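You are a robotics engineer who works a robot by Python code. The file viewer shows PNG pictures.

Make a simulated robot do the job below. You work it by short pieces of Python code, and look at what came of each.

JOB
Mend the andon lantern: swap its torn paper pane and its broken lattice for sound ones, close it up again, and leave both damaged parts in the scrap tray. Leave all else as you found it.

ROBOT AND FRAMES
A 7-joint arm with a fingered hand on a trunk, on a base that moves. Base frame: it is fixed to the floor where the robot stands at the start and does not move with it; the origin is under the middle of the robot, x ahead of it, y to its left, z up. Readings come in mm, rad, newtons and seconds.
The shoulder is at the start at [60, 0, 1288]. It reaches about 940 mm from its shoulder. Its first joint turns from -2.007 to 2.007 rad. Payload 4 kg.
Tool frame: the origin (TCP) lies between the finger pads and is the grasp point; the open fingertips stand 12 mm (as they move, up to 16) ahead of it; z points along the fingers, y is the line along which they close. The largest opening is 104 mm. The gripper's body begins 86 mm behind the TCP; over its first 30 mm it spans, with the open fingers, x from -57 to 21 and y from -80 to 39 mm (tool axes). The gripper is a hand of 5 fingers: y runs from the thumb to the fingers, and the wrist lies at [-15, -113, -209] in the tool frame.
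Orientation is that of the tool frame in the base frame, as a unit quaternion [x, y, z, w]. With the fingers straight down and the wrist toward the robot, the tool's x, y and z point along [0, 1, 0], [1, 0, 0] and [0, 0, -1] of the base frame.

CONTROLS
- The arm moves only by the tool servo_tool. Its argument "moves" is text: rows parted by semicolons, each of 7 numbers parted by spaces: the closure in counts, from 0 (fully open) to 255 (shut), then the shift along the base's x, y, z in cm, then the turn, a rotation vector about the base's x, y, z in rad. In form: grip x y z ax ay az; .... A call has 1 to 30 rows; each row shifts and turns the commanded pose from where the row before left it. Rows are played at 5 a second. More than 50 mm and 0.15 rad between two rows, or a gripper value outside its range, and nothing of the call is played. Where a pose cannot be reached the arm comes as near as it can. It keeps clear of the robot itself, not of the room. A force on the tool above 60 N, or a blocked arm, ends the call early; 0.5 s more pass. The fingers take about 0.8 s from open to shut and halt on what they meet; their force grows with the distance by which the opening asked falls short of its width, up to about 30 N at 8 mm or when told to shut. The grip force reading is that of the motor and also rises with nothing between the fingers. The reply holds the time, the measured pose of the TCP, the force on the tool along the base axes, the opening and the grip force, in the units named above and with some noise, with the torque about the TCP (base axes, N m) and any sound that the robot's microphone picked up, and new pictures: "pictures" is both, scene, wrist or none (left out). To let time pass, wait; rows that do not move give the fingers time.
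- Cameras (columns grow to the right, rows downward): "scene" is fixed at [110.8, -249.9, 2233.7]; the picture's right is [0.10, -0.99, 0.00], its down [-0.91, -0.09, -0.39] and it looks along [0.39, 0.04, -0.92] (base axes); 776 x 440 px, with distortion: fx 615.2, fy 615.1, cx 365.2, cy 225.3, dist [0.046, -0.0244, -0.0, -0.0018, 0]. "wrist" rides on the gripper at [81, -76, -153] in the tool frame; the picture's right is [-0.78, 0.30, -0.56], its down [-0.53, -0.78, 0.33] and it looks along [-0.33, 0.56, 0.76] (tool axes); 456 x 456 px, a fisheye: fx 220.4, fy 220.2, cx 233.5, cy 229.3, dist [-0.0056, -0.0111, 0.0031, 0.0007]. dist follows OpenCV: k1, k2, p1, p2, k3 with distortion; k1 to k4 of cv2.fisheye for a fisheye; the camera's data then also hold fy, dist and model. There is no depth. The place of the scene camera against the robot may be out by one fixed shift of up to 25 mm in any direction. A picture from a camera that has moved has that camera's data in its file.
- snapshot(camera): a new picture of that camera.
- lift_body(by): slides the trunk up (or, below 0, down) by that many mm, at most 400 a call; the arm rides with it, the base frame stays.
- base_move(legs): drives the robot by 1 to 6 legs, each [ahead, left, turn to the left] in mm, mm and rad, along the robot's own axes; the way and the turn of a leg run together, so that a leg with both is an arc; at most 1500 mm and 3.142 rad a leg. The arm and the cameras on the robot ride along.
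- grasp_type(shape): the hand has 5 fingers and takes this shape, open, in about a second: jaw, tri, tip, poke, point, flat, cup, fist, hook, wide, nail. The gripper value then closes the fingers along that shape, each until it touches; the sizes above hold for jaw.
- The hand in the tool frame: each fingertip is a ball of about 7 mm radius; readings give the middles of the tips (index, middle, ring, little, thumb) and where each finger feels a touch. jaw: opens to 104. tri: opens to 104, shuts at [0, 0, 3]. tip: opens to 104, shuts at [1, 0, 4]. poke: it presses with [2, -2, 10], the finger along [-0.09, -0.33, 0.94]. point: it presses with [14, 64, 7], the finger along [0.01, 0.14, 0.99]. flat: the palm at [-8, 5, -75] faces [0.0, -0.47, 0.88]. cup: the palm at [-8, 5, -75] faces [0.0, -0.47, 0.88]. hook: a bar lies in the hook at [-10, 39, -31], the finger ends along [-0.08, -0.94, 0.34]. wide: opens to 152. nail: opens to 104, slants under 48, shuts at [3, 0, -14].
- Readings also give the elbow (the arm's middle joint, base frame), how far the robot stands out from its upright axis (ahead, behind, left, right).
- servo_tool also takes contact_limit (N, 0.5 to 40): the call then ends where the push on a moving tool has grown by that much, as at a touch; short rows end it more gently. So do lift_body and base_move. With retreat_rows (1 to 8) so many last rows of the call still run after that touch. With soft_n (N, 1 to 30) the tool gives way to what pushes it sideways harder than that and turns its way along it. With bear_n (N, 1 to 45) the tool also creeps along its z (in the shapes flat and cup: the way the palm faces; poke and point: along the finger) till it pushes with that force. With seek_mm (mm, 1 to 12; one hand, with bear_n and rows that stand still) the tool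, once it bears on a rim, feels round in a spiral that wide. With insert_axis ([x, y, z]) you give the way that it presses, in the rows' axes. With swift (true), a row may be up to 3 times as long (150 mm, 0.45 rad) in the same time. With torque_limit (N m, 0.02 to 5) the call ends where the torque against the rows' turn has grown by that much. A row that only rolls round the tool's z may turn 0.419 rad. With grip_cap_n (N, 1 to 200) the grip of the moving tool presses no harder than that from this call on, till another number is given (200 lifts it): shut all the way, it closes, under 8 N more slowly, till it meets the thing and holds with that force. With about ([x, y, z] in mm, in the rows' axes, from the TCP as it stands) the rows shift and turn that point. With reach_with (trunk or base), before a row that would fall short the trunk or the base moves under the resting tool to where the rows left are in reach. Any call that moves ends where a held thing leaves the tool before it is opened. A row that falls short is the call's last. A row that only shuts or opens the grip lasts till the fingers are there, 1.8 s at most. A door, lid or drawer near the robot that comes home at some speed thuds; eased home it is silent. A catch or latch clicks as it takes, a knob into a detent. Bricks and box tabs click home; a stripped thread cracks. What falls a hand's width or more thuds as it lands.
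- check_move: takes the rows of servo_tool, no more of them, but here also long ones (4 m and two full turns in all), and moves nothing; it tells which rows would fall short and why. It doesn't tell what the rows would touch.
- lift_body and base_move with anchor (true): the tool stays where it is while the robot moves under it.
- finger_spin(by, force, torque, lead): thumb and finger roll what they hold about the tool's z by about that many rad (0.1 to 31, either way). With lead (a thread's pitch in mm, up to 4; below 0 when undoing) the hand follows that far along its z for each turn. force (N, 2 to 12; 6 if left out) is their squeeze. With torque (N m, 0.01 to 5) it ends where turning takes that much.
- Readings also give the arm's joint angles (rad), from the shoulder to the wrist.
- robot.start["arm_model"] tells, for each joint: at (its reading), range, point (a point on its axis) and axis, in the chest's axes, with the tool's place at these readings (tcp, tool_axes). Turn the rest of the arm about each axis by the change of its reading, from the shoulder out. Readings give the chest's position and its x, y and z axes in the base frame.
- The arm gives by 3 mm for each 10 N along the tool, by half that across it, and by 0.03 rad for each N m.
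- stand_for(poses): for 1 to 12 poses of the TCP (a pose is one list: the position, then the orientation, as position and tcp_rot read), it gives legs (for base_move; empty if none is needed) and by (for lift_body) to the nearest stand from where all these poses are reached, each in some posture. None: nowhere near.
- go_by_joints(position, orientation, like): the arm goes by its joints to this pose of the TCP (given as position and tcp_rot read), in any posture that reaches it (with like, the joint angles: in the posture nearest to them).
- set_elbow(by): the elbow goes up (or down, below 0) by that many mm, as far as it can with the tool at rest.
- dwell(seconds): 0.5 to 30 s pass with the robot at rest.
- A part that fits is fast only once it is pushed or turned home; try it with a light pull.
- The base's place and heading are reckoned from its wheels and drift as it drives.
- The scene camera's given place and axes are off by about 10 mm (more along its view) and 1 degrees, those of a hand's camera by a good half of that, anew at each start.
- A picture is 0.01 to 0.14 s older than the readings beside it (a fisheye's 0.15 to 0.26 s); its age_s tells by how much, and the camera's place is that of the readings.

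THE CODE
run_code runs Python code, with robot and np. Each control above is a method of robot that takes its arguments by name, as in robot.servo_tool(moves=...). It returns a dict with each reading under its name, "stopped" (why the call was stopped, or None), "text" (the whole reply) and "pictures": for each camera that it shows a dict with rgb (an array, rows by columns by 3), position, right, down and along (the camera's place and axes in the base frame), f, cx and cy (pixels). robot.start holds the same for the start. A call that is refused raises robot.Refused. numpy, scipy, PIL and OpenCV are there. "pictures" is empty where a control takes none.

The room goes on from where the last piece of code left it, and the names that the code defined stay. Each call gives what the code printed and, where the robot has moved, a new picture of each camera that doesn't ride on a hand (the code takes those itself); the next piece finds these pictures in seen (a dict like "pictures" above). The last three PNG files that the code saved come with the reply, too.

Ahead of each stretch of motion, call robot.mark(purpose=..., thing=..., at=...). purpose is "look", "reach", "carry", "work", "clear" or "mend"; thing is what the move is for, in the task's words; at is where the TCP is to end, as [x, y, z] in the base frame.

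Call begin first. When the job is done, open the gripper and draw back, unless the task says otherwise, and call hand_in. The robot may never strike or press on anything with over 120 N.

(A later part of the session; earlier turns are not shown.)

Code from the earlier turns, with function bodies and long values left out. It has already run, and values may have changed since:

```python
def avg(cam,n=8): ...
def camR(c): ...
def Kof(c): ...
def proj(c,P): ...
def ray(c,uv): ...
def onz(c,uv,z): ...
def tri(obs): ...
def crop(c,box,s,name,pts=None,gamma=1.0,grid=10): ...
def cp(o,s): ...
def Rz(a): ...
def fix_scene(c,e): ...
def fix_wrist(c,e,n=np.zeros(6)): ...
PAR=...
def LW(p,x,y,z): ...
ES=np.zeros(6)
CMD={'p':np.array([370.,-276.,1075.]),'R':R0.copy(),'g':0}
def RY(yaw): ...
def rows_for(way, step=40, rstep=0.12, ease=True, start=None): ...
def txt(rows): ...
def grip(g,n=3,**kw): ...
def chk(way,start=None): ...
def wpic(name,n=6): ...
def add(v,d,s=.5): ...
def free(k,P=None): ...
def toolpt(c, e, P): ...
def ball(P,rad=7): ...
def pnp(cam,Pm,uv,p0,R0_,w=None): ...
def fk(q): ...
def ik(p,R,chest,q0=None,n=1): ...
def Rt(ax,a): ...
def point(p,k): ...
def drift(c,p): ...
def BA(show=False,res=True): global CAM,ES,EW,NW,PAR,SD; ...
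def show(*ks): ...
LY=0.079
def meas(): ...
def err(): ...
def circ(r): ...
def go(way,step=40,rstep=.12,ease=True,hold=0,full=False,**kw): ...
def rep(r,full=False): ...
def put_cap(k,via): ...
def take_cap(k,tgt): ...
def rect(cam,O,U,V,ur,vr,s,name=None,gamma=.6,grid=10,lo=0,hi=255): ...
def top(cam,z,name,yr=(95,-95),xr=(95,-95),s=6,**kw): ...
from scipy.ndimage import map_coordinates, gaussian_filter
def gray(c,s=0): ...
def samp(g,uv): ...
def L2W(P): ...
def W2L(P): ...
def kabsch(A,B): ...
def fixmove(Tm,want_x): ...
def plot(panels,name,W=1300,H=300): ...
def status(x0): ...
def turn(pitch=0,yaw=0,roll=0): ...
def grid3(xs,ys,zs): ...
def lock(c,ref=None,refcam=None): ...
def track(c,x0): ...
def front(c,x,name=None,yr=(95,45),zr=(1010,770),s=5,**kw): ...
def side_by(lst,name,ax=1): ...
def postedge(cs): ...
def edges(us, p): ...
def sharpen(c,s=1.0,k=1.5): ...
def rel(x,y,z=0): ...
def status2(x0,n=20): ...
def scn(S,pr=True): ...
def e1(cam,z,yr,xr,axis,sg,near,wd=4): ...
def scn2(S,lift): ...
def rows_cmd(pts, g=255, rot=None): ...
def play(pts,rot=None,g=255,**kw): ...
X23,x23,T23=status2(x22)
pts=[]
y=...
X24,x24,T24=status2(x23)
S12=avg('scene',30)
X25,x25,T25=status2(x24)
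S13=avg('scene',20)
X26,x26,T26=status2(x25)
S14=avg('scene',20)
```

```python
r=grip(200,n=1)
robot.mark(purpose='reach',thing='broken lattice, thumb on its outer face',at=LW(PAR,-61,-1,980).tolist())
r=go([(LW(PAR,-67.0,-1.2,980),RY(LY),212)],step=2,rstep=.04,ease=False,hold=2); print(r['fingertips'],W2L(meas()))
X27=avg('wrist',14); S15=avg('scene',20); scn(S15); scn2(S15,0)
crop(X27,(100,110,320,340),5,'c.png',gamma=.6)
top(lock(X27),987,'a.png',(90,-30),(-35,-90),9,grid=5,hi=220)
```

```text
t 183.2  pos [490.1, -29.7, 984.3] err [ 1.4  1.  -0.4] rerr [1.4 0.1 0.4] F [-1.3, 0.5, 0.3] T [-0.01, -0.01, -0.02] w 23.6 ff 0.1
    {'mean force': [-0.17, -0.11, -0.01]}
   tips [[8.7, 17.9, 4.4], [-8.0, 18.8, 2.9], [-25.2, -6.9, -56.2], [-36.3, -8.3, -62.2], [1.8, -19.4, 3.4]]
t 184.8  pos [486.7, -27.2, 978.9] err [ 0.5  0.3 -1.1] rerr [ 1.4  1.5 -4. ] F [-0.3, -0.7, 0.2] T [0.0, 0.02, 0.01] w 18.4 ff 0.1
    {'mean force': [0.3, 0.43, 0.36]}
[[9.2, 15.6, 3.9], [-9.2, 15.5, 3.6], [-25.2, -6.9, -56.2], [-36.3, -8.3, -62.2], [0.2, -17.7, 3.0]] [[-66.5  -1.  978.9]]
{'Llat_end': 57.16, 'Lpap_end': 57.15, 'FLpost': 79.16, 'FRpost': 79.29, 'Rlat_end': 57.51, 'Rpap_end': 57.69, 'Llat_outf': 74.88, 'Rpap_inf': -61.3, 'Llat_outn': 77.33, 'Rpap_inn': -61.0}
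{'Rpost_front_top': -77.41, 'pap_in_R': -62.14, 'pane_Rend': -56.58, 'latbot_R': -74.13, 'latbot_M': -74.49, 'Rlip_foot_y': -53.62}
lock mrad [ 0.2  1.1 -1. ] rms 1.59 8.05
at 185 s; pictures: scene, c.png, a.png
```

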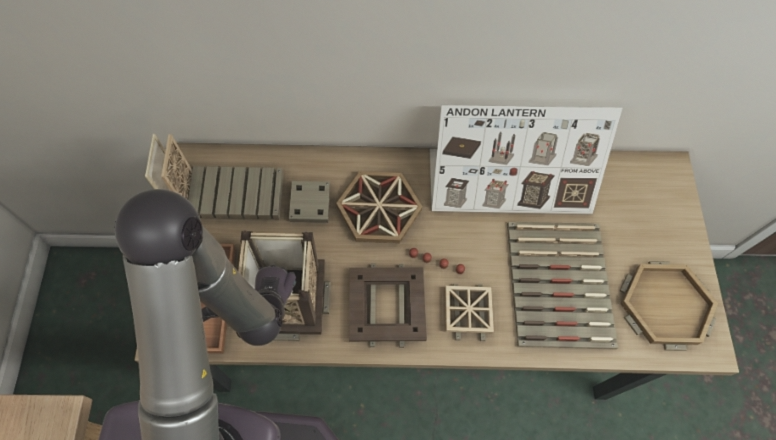

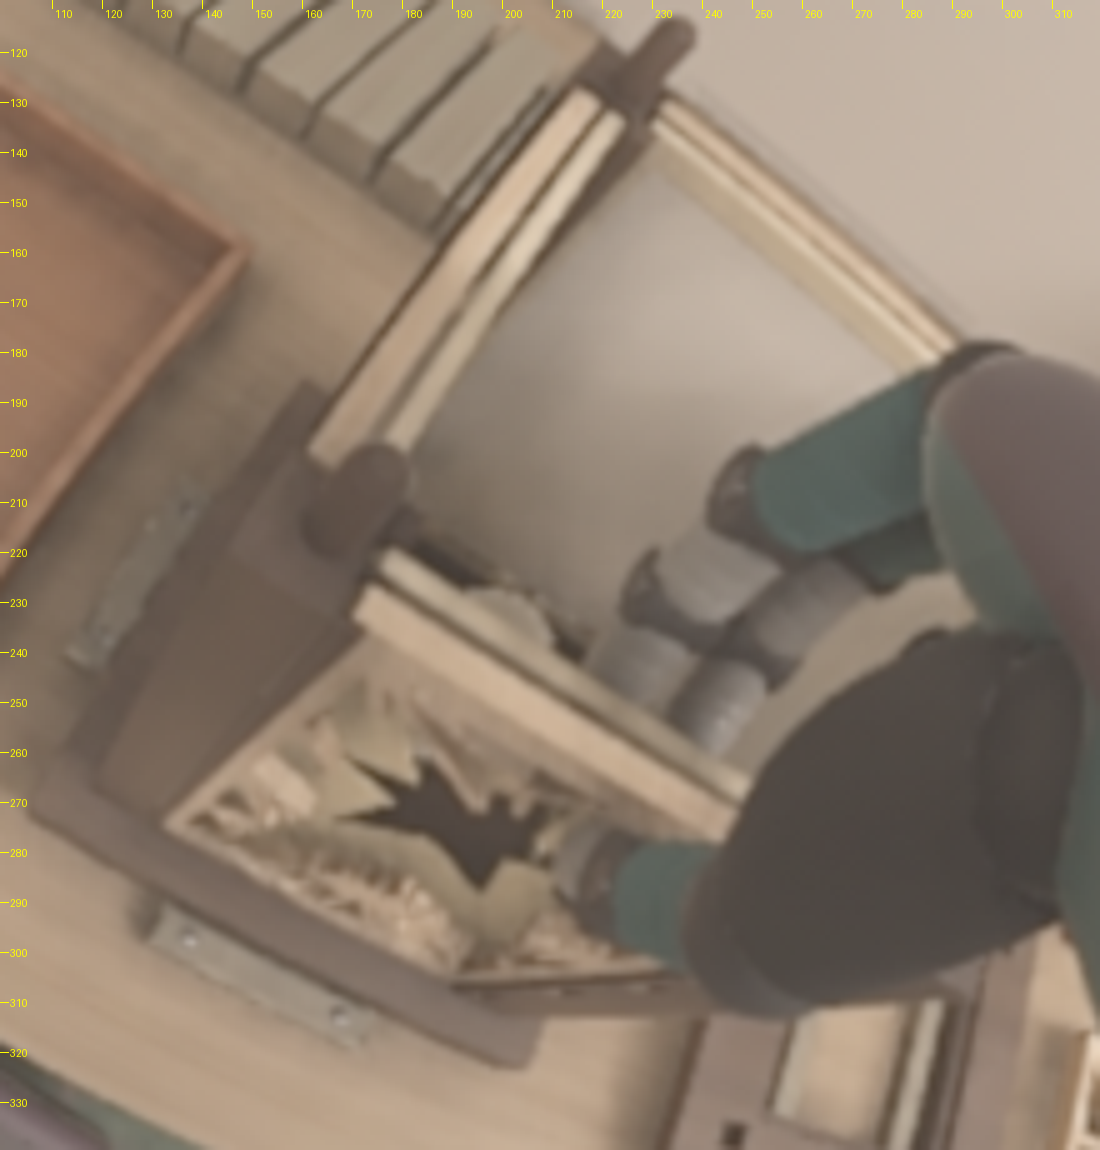

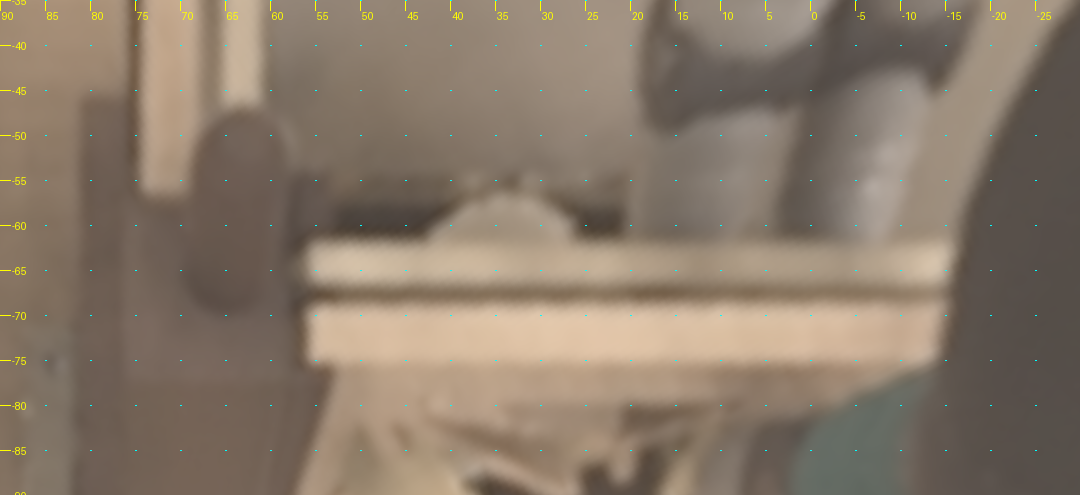

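```python
robot.mark(purpose='work',thing='broken lattice, slid up its groove by the thumb',at=LW(PAR,-61,-1,1002).tolist())
r=go([(LW(PAR,-66.5,-1.2,980),None,222),(LW(PAR,-61.5,-1.2,980),None,222)],step=1.5,ease=False,hold=5); print(r['fingertips'],W2L(meas()))
S16=avg('scene',20); scn(S16); scn2(S16,0)
```

```text
t 186.8  pos [492.8, -25.7, 977.5] err [ 1.1  1.3 -2.5] rerr [ 1.4  1.5 -4. ] F [0.2, 0.2, -0.2] T [0.04, 0.02, 0.0] w 14.0 ff 0.1
    {'mean force': [-0.34, -0.01, 0.21], 'touch': [None, None, None, None, [0.0, -7.5, 2.6]]}
[[9.0, 13.4, 4.7], [-9.1, 13.7, 3.8], [-24.8, -6.7, -55.0], [-36.3, -8.3, -62.2], [-0.2, -14.9, 3.6]] [[-60.3   0.1 977.5]]
{'Llat_end': 62.83, 'Lpap_end': 63.01, 'FLpost': 83.34, 'FRpost': 83.31, 'Rlat_end': 61.79, 'Rpap_end': 62.27, 'Llat_outf': 75.07, 'Rpap_inf': -61.46, 'Llat_outn': 78.27, 'Rpap_inn': -61.06}
{'Rpost_front_top': -72.07, 'pap_in_R': -63.0, 'pane_Rend': -55.31, 'latbot_R': -74.58, 'latbot_M': -75.01, 'Rlip_foot_y': -53.62}
at 187 s; pictures: scene
```

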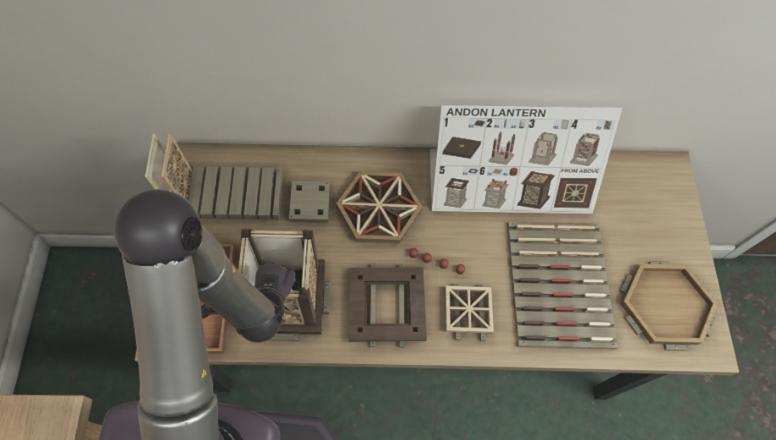

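```python
r=go([(LW(PAR,-60,-1.6,980),None,222)],step=1.5,ease=False,hold=4); print(W2L(meas()))
S16=avg('scene',10); scn2(S16,0)
r=go([(LW(PAR,-60,-1.6,992),None,222)],step=3,ease=False,hold=3); print(r['fingertips'],W2L(meas()))
S17=avg('scene',20); scn(S17); scn2(S17,0)
X28=avg('wrist',10); crop(X28,(100,150,300,340),6,'c.png',gamma=.6)
```

```text
t 188.3  pos [493.6, -26.5, 978.1] err [ 0.3  0.8 -1.9] rerr [ 1.4  1.5 -4. ] F [-0.6, -0.2, -0.7] T [-0.03, -0.03, 0.03] w 12.4 ff 0.2
    {'mean force': [-0.34, 0.17, -0.18], 'touch': [None, None, None, None, [0.5, -7.0, 3.6]]}
[[-59.6  -0.8 978.1]]
{'Rpost_front_top': -79.82, 'pap_in_R': -60.9, 'pane_Rend': -56.05, 'latbot_R': -74.45, 'latbot_M': -75.02, 'Rlip_foot_y': -53.88}
t 189.8  pos [494.1, -25.4, 991.3] err [ 0.8  1.9 -0.7] rerr [ 1.4  1.5 -4. ] F [-0.6, -0.2, 0.5] T [-0.01, -0.01, -0.02] w 12.5 ff 0.0
    {'mean force': [-0.62, -0.11, -0.17]}
[[9.0, 13.4, 4.7], [-9.1, 13.7, 3.8], [-24.8, -6.7, -55.0], [-36.3, -8.3, -62.2], [-0.7, -15.3, 2.4]] [[-59.    0.3 991.3]]
{'Llat_end': 62.85, 'Lpap_end': 62.84, 'FLpost': 82.89, 'FRpost': 83.43, 'Rlat_end': 62.46, 'Rpap_end': 62.57, 'Llat_outf': 75.14, 'Rpap_inf': -61.53, 'Llat_outn': 80.48, 'Rpap_inn': -61.09}
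{'Rpost_front_top': -81.73, 'pap_in_R': -62.86, 'pane_Rend': -55.59, 'latbot_R': -74.48, 'latbot_M': -74.89, 'Rlip_foot_y': -53.75}
at 190 s; pictures: scene, c.png
```

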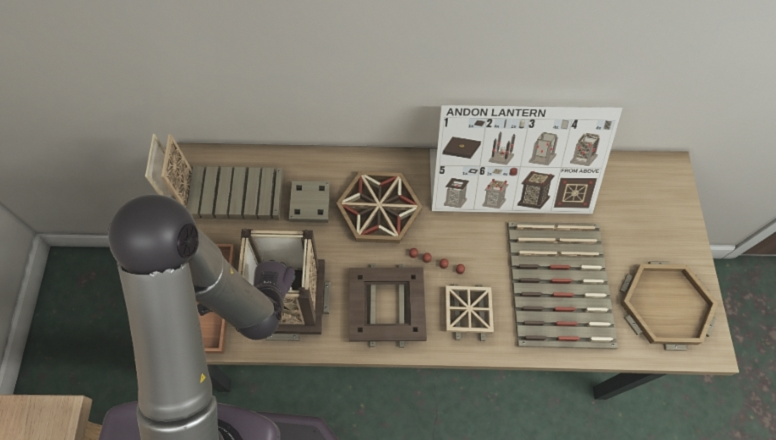

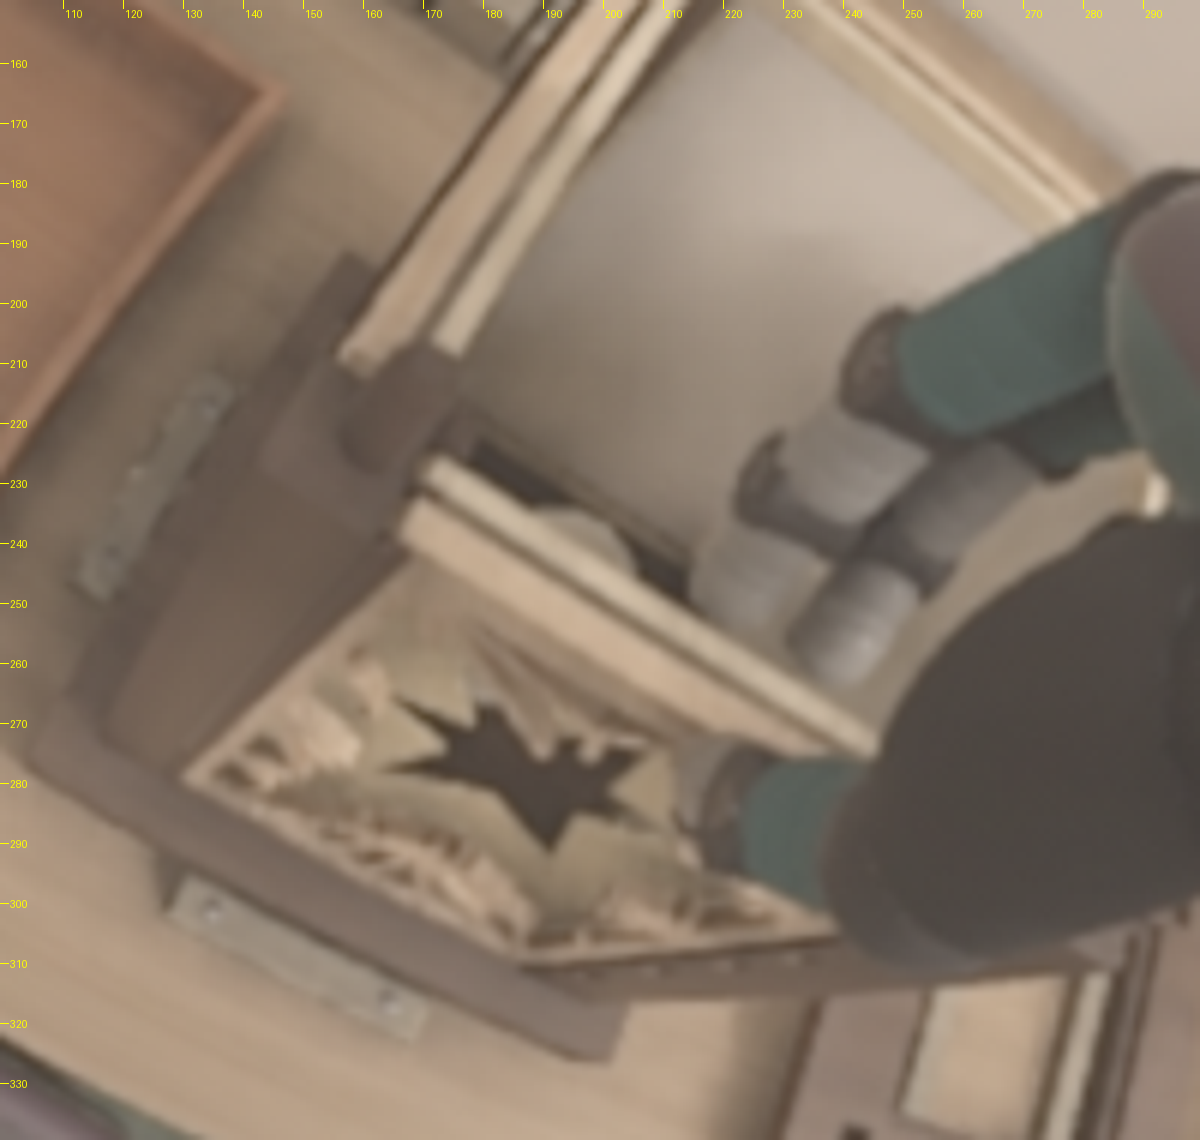

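```python
r=go([(LW(PAR,-62,-2.2,991),None,222),(LW(PAR,-62,-2.2,980),None,222),(LW(PAR,-57.5,-2.2,979.5),None,222)],step=2.5,ease=False,hold=5); print(r['fingertips'],W2L(meas()))
S18=avg('scene',10); scn(S18)
def lean(S):
    cam=fix_scene(S,ES); o=top(cam,987,None,(-62,-74),(-58,-90),8); p=o[0].mean((1,2)); g=np.gradient(gaussian_filter(p,3),o[2]); 
    o2=top(cam,987,None,(-70,-76),(100,70),8); p2=o2[0].mean((1,2)); g2=np.gradient(gaussian_filter(p2,3),o2[2])
    print('near R post lean',round(o[2][np.argmax(g)]+77.8,1),'far R post lean',round(o2[2][np.argmax(g2)]-79.3,1))
lean(S17);lean(S18)
crop(S18,(215,210,345,350),7,'c.png',gamma=.7)
```

```text
t 192.6  pos [495.7, -25.4, 978.8] err [-0.1  2.3 -0.7] rerr [ 1.4  1.5 -4. ] F [-1.8, -0.3, 0.7] T [0.0, 0.01, 0.0] w 13.6 ff 0.1
    {'mean force': [-0.65, 0.11, 0.38], 'touch': [None, None, None, None, [0.5, -8.2, 2.8]]}
[[9.0, 13.4, 4.7], [-9.1, 13.7, 3.8], [-24.8, -6.7, -55.0], [-36.3, -8.3, -62.2], [-0.7, -15.3, 2.4]] [[-57.4   0.1 978.8]]
{'Llat_end': 59.43, 'Lpap_end': 63.31, 'FLpost': 83.65, 'FRpost': 76.45, 'Rlat_end': 53.86, 'Rpap_end': 53.47, 'Llat_outf': 74.99, 'Rpap_inf': -61.5, 'Llat_outn': 76.08, 'Rpap_inn': -60.99}
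near R post lean 6.4 far R post lean 4.1
near R post lean 9.7 far R post lean 7.3
at 193 s; pictures: scene, c.png
```

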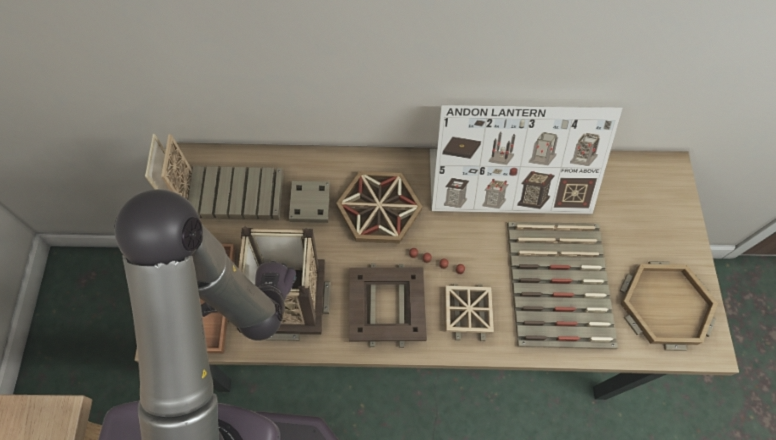

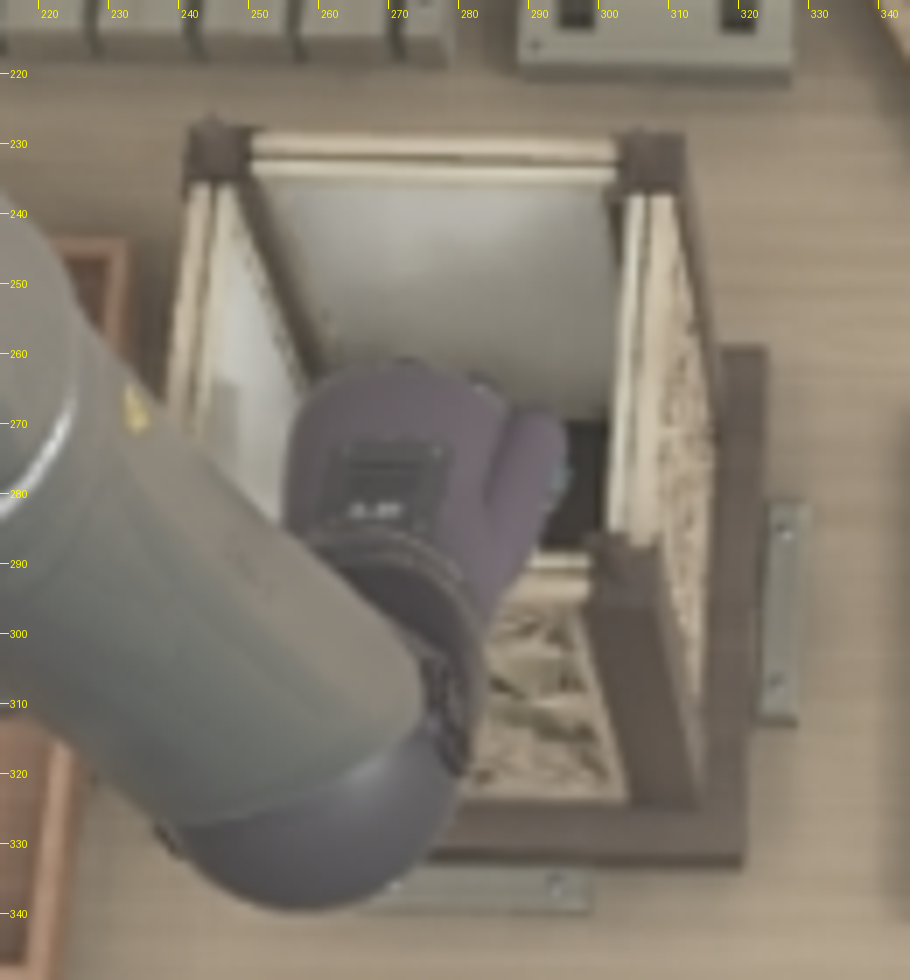

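```python
import inspect
S=avg('scene',4); W=avg('wrist',4)
from PIL import Image
Image.fromarray(np.clip(S['rgb'],0,255).astype(np.uint8)).resize((1552,880),Image.BICUBIC).save('s.png')
Image.fromarray(np.clip(W['rgb'],0,255).astype(np.uint8)).resize((1140,1140),Image.BICUBIC).save('w.png')
print(CMD)
```

```text
{'p': array([495.8, -27.7, 979.5]), 'R': array([[-0.1,  1. ,  0. ],
       [ 1. ,  0.1,  0. ],
       [ 0. ,  0. , -1. ]]), 'g': 222}
at 193 s; pictures: s.png, w.png
```

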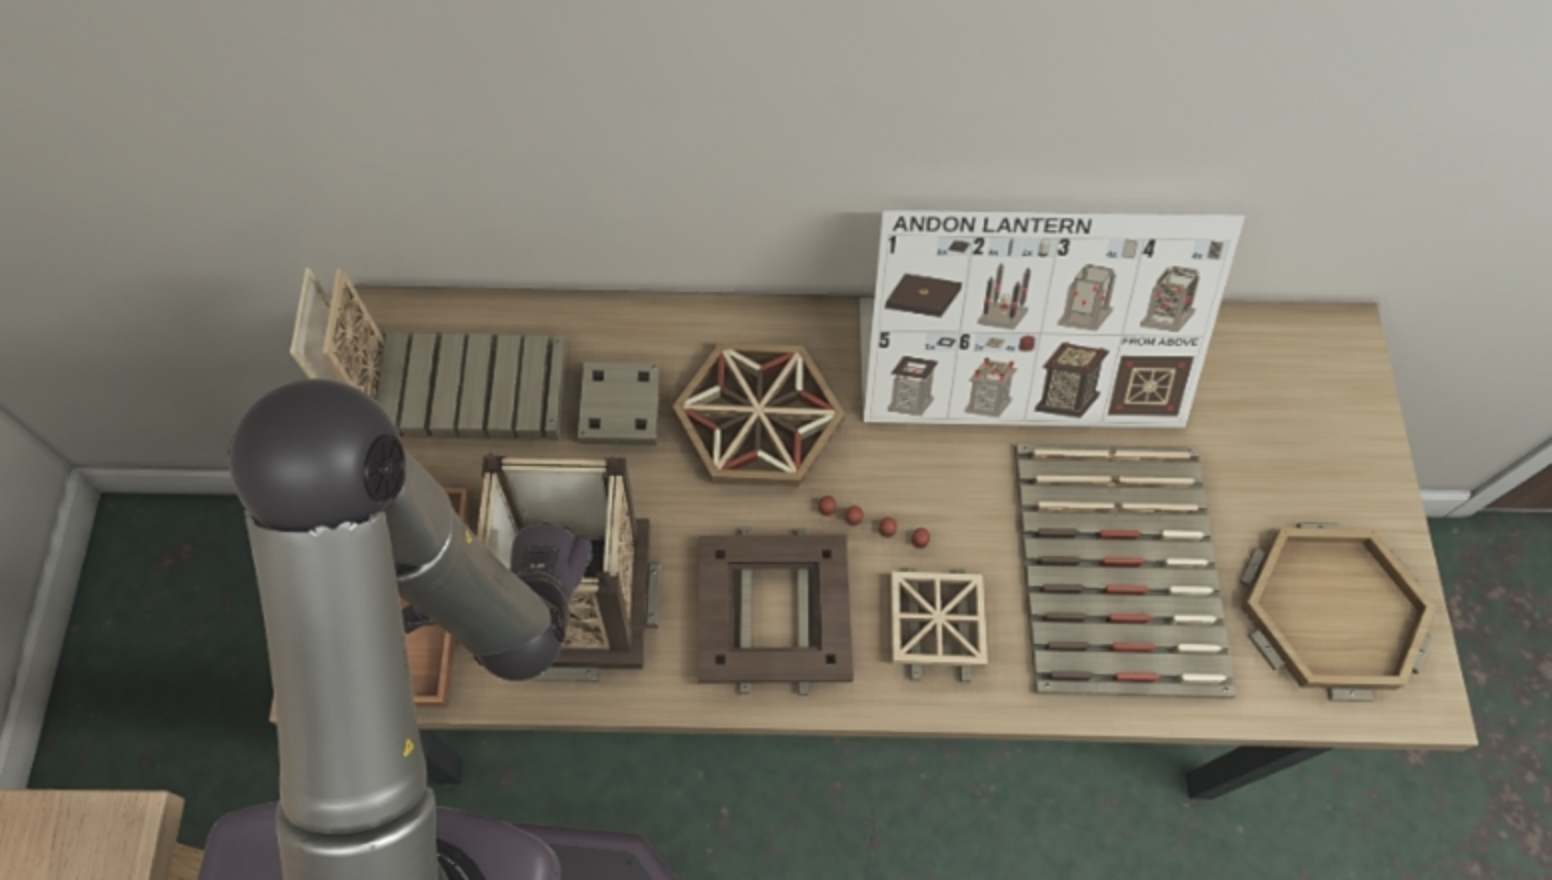

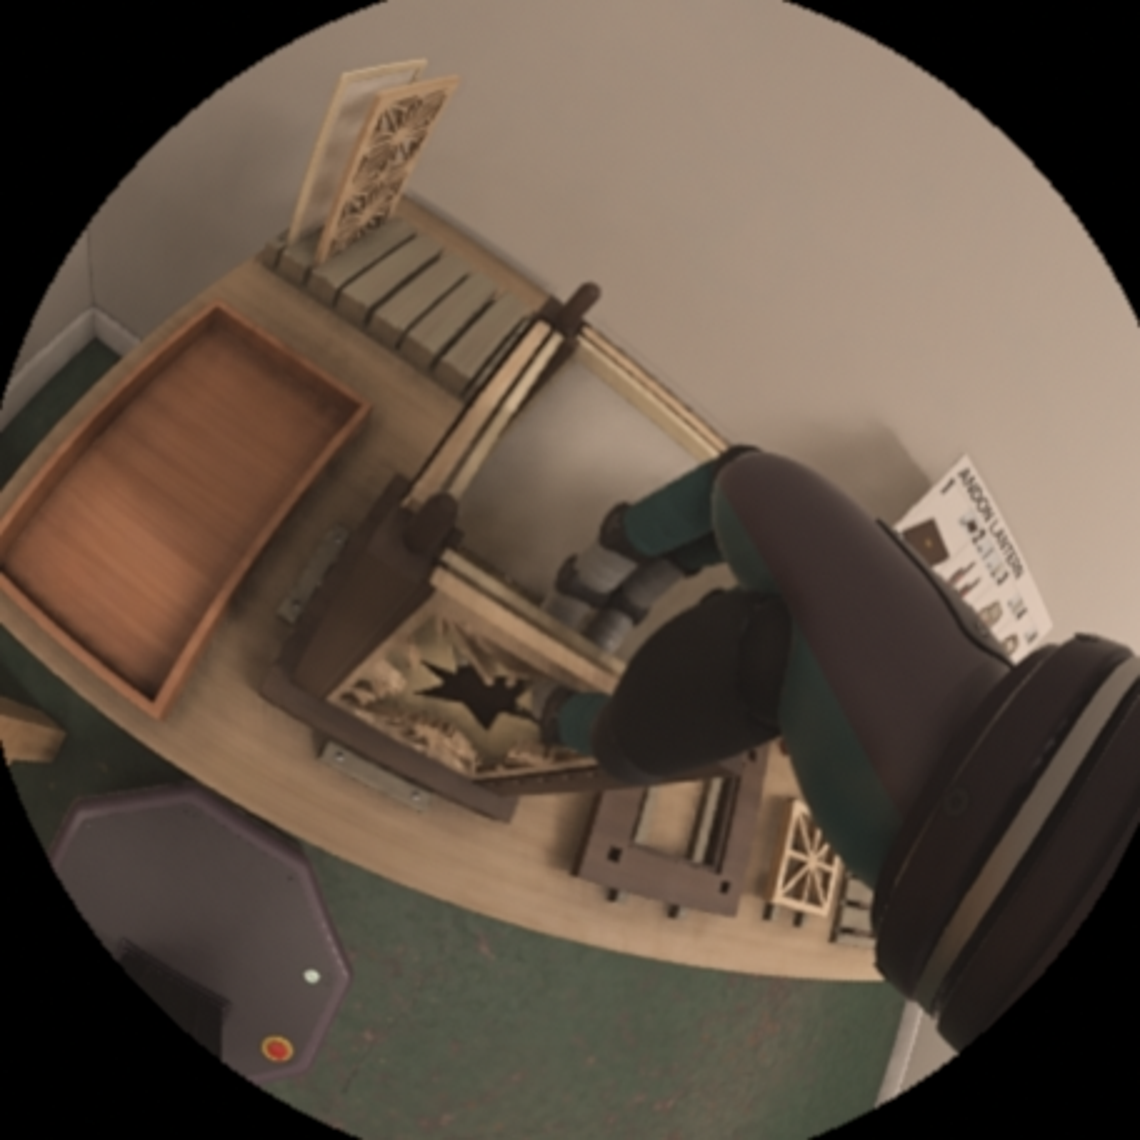

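```python
W=avg('wrist',10); S=avg('scene',8)
crop(W,(110,180,290,340),7,'w.png',gamma=.7)
crop(S,(225,215,345,350),8,'s.png',gamma=.7)
r=robot.dwell(seconds=0.5); print(r['text'])
```

```text
time_s: 193.1
position: [495.6, -25.5, 978.8]
tcp_rot: [0.68, 0.733, 0.0, -0.001]
ft_force: [-1.0, 0.5, 0.7]
mean force: [-0.4, -0.41, 0.69]
wrist_torque: [-0.02, 0.02, -0.01]
grip_width: 13.0
finger_force: 0.2
shape: tri
fingertips: [[9.0, 13.4, 4.7], [-9.1, 13.7, 3.8], [-24.8, -6.7, -55.0], [-36.3, -8.3, -62.2], [-0.7, -15.3, 2.4]]
touch: [-, -, -, -, [0.3, -8.4, 3.1]]
joint angles: [-0.087, 0.791, -0.297, 2.374, -0.447, -0.712, 0.318]
elbow: [391.2, 22.3, 1530.6]
trunk travel left (down, up): [-864.0, 126.0]
robot x, y, heading: [82.3, 0.8, -0.003]
stands out: [467.0, 276.0, 276.0, 276.0]
chest position: [85.3, 1.2, 1283.9]
chest axes: [[1.0, 0.0003, -0.0012], [-0.0003, 1.0, -0.0006], [0.0012, 0.0006, 1.0]]
at 193 s; pictures: scene, w.png, s.png
```

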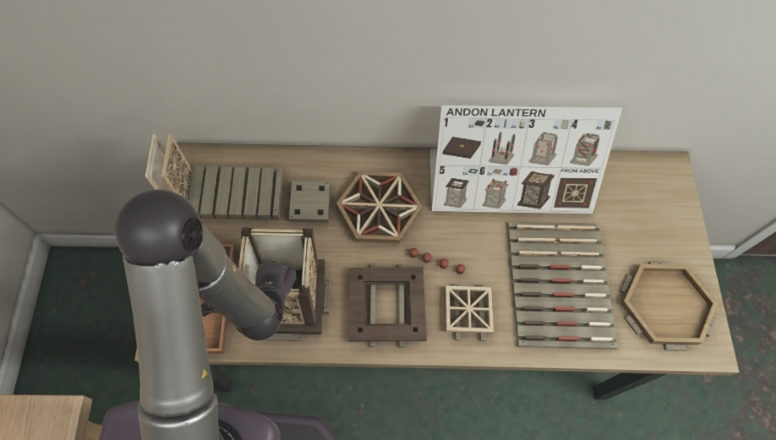

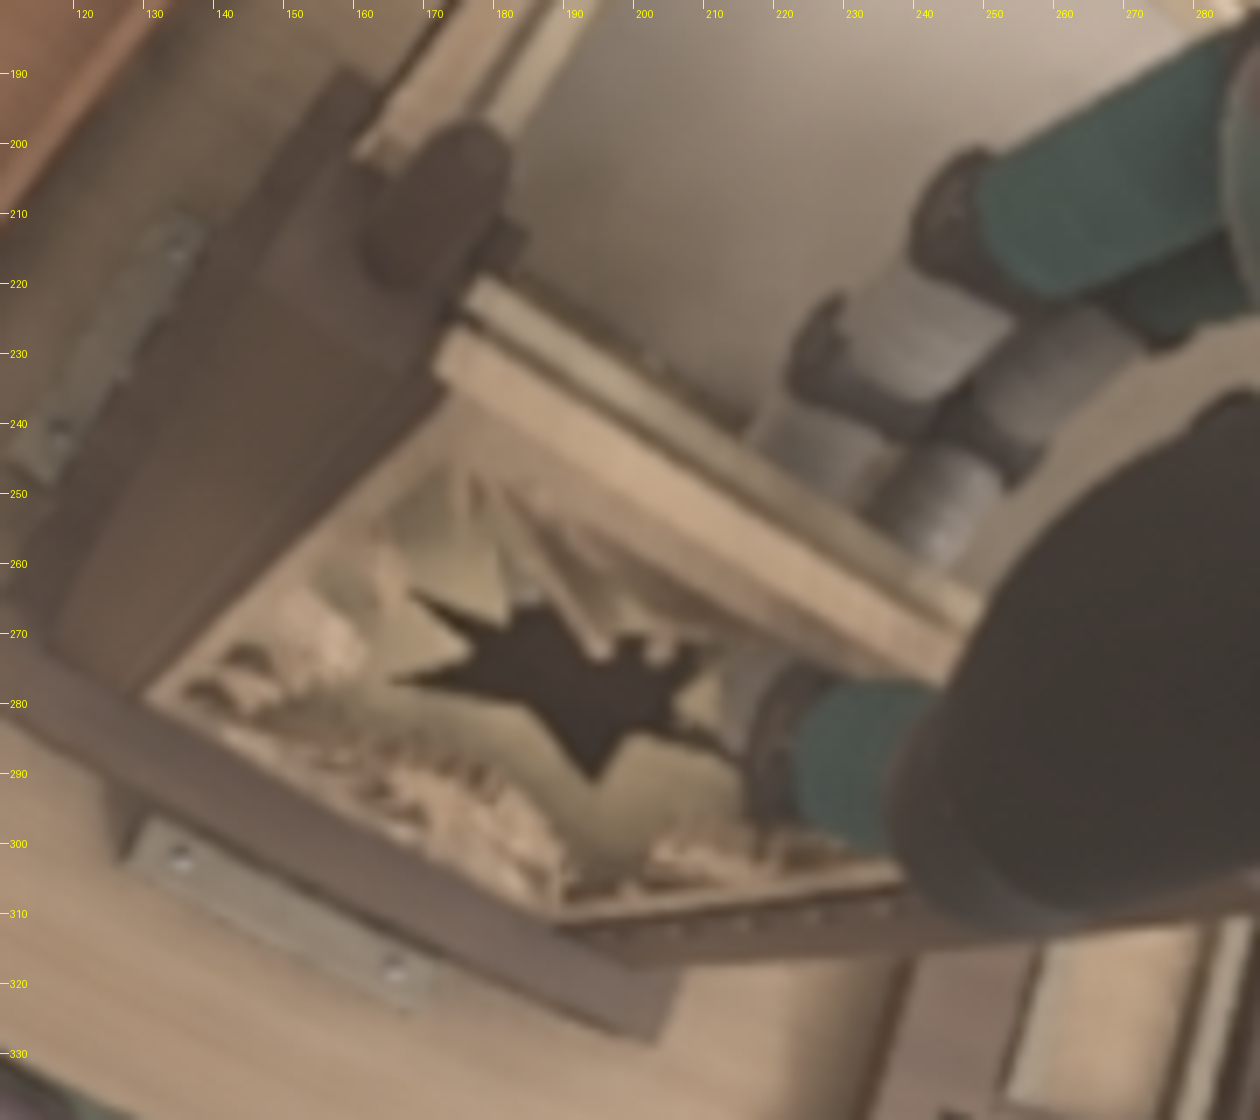

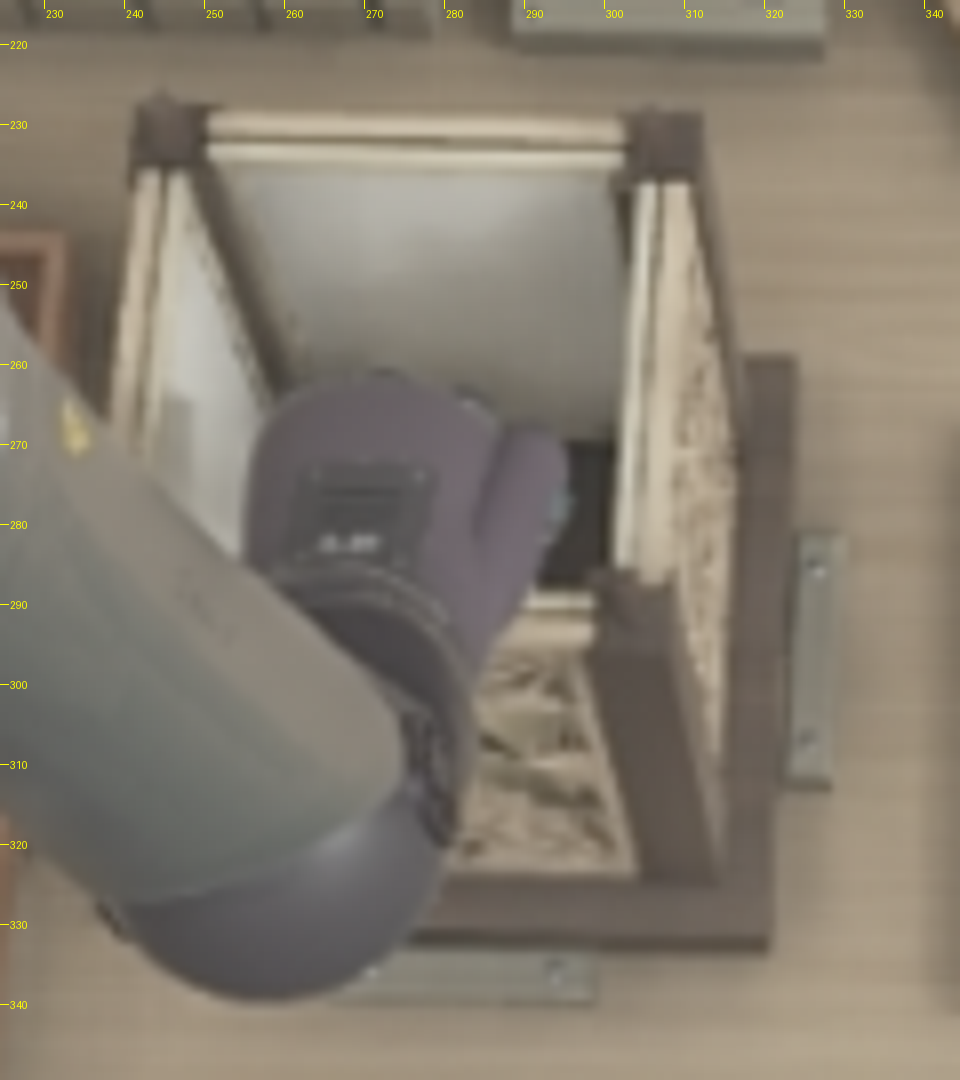

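```python
robot.mark(purpose='work',thing='broken lattice',at=list(LW(PAR,-55,-2.2,998)))
r=go([(LW(PAR,-55,-2.2,977),None,None)],step=3,hold=6)
S=avg('scene',6); lean(S); W=avg('wrist',6)
crop(W,(110,130,290,340),6,'w.png',gamma=.7)
print(r['touch'],r['fingertips'])
```

```text
t 194.9  pos [496.9, -26.1, 976.2] err [-1.4  1.4 -0.8] rerr [ 1.4  1.5 -4. ] F [-2.9, -1.3, 0.3] T [-0.04, -0.02, 0.0] w 13.4 ff 0.1
    {'mean force': [-2.09, -0.15, 0.66], 'touch': [None, None, None, None, [0.3, -9.1, 2.8]]}
near R post lean 11.9 far R post lean 9.0
[None, None, None, None, [0.3, -9.1, 2.8]] [[9.0, 13.4, 4.7], [-9.1, 13.7, 3.8], [-24.8, -6.7, -55.0], [-36.3, -8.3, -62.2], [-0.7, -15.3, 2.4]]
at 195 s; pictures: scene, w.png
```

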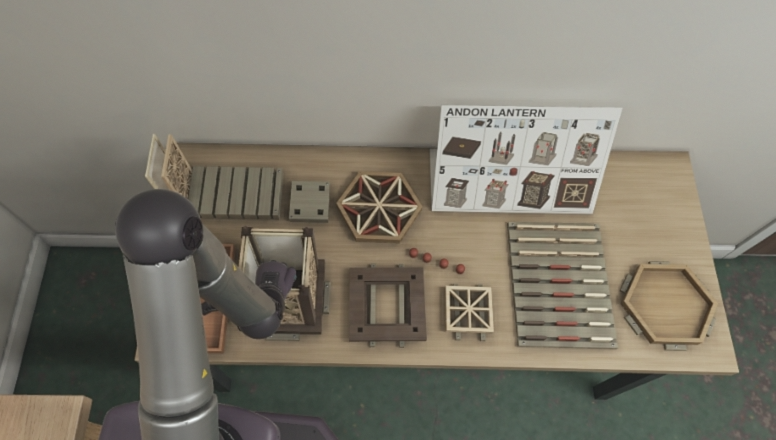

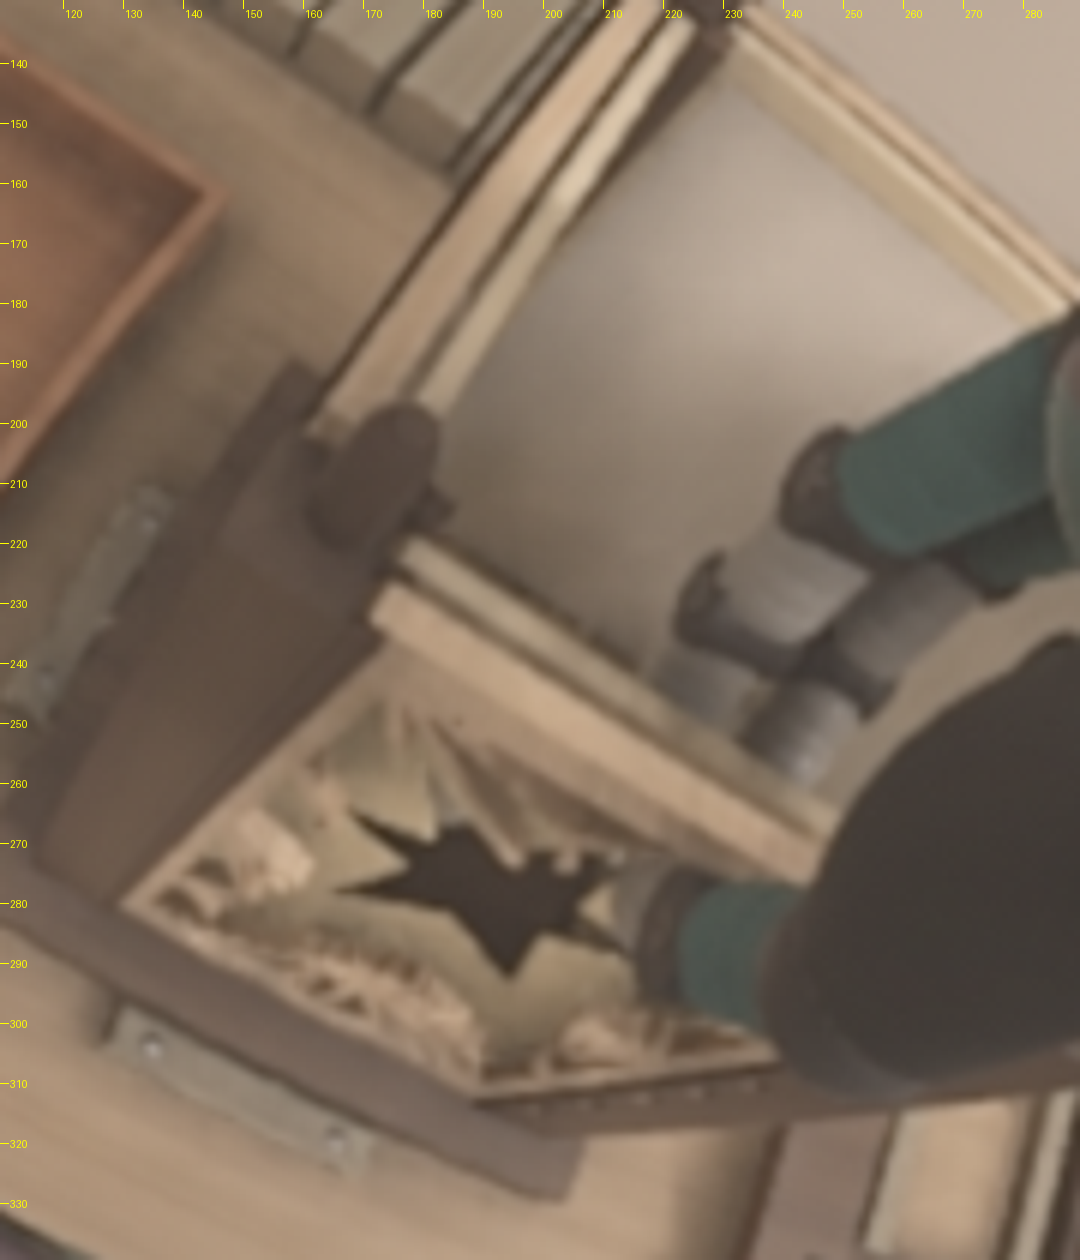

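```python
W0=W
r=go([(LW(PAR,-54.7,-2.2,986),None,None)],step=3,hold=5)
S=avg('scene',6); lean(S); W=avg('wrist',6)
crop(W,(110,130,290,340),6,'w.png',gamma=.7); crop(S,(225,215,345,350),8,'s.png',gamma=.7)
print(r['touch'],r['fingertips'])
```

```text
t 197.2  pos [496.8, -25.7, 984.0] err [-1.8  1.8 -2. ] rerr [ 1.4  1.5 -4. ] F [-3.0, 0.4, -1.4] T [-0.03, -0.01, 0.0] w 13.4 ff 0.0
    {'mean force': [-2.55, 0.01, -1.17], 'touch': [None, None, None, None, [0.2, -7.6, 3.1]]}
near R post lean 11.9 far R post lean 9.5
[None, None, None, None, [0.2, -7.6, 3.1]] [[9.0, 13.4, 4.7], [-9.1, 13.7, 3.8], [-24.8, -6.7, -55.0], [-36.3, -8.3, -62.2], [-0.3, -14.8, 3.0]]
at 197 s; pictures: scene, w.png, s.png
```

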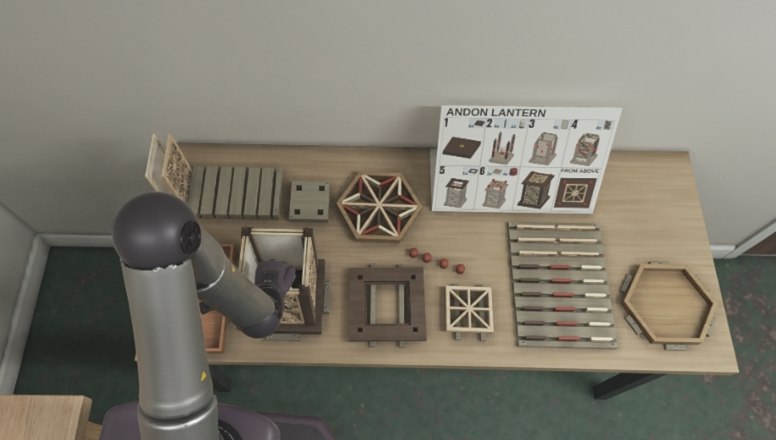

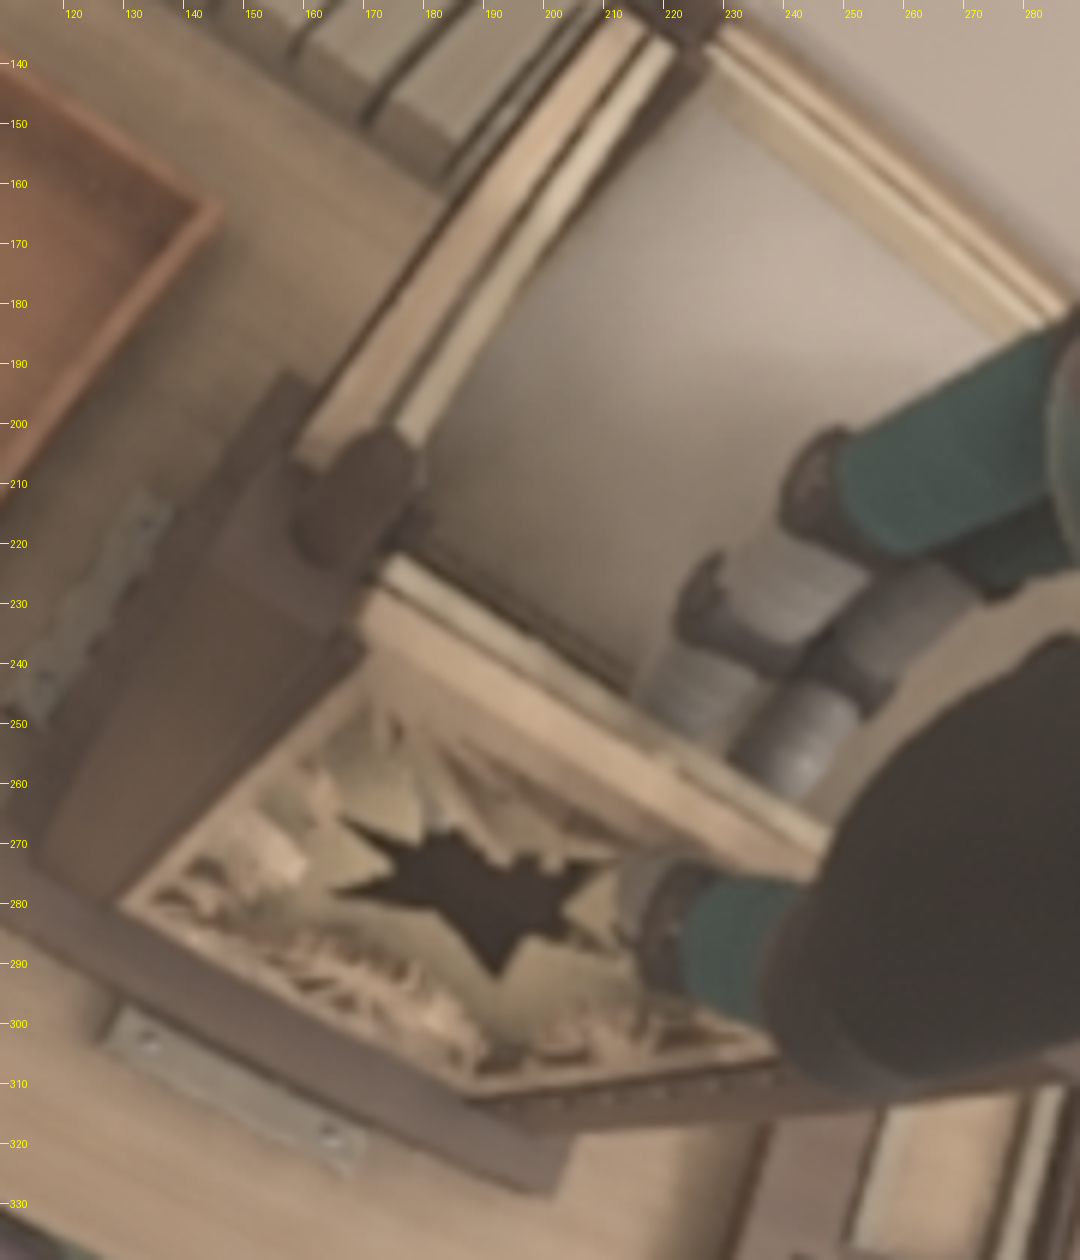

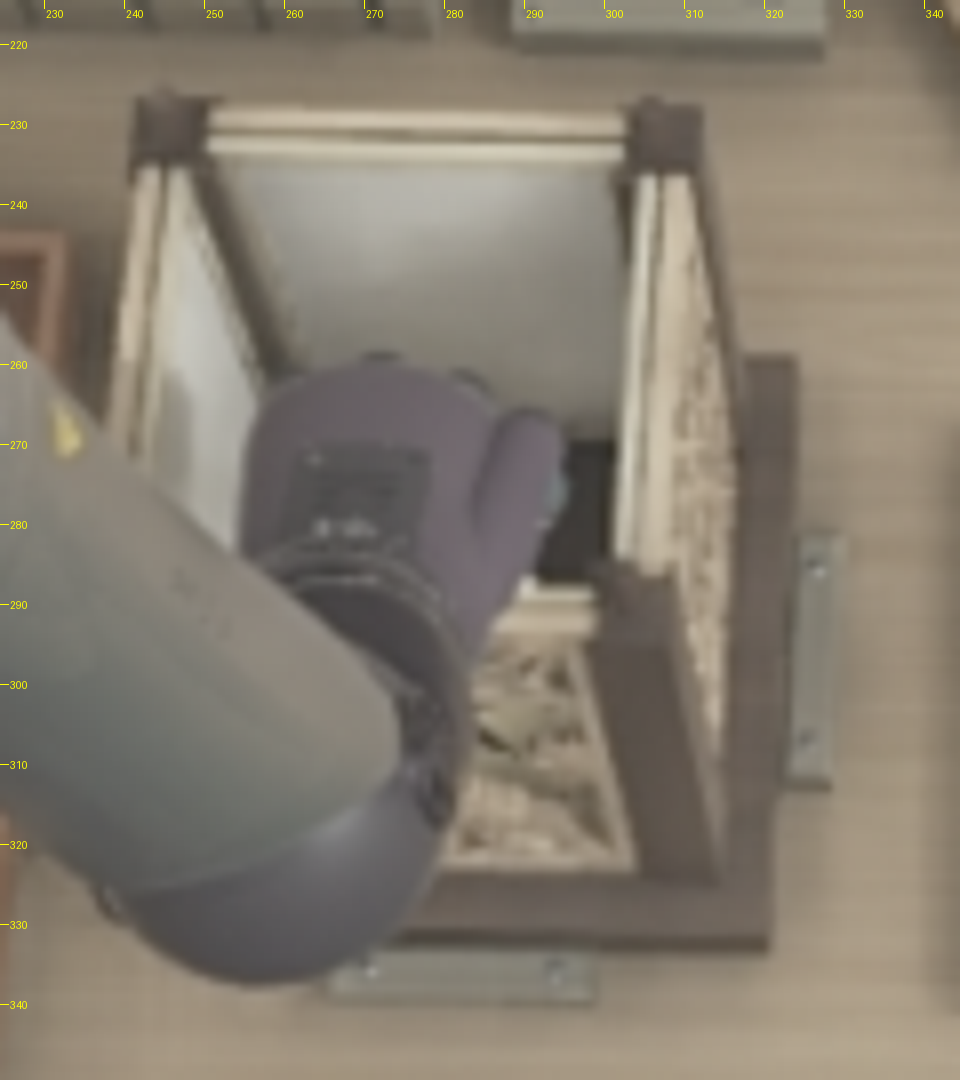

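```python
W1=W; S1=S
r=go([(LW(PAR,-54.7,-2.2,996),None,None)],step=3.4,hold=5)
S=avg('scene',6); lean(S); W=avg('wrist',6)
crop(W,(110,130,290,340),6,'w.png',gamma=.7); crop(S,(225,215,345,350),8,'s.png',gamma=.7)
print(r['touch'],r['fingertips'])
```

```text
t 199.1  pos [498.4, -27.3, 995.4] err [-0.2  0.2 -0.6] rerr [ 1.4  1.5 -4. ] F [-1.9, 1.1, -0.4] T [-0.02, -0.02, -0.01] w 12.5 ff 0.1
    {'mean force': [-1.84, -0.16, 0.29], 'touch': [None, None, None, None, [0.4, -7.8, 6.1]]}
near R post lean 11.8 far R post lean 8.8
[None, None, None, None, [0.4, -7.8, 6.1]] [[9.0, 13.4, 4.7], [-9.1, 13.7, 3.8], [-24.8, -6.7, -55.0], [-36.3, -8.3, -62.2], [-0.3, -14.8, 3.0]]
at 199 s; pictures: scene, w.png, s.png
```

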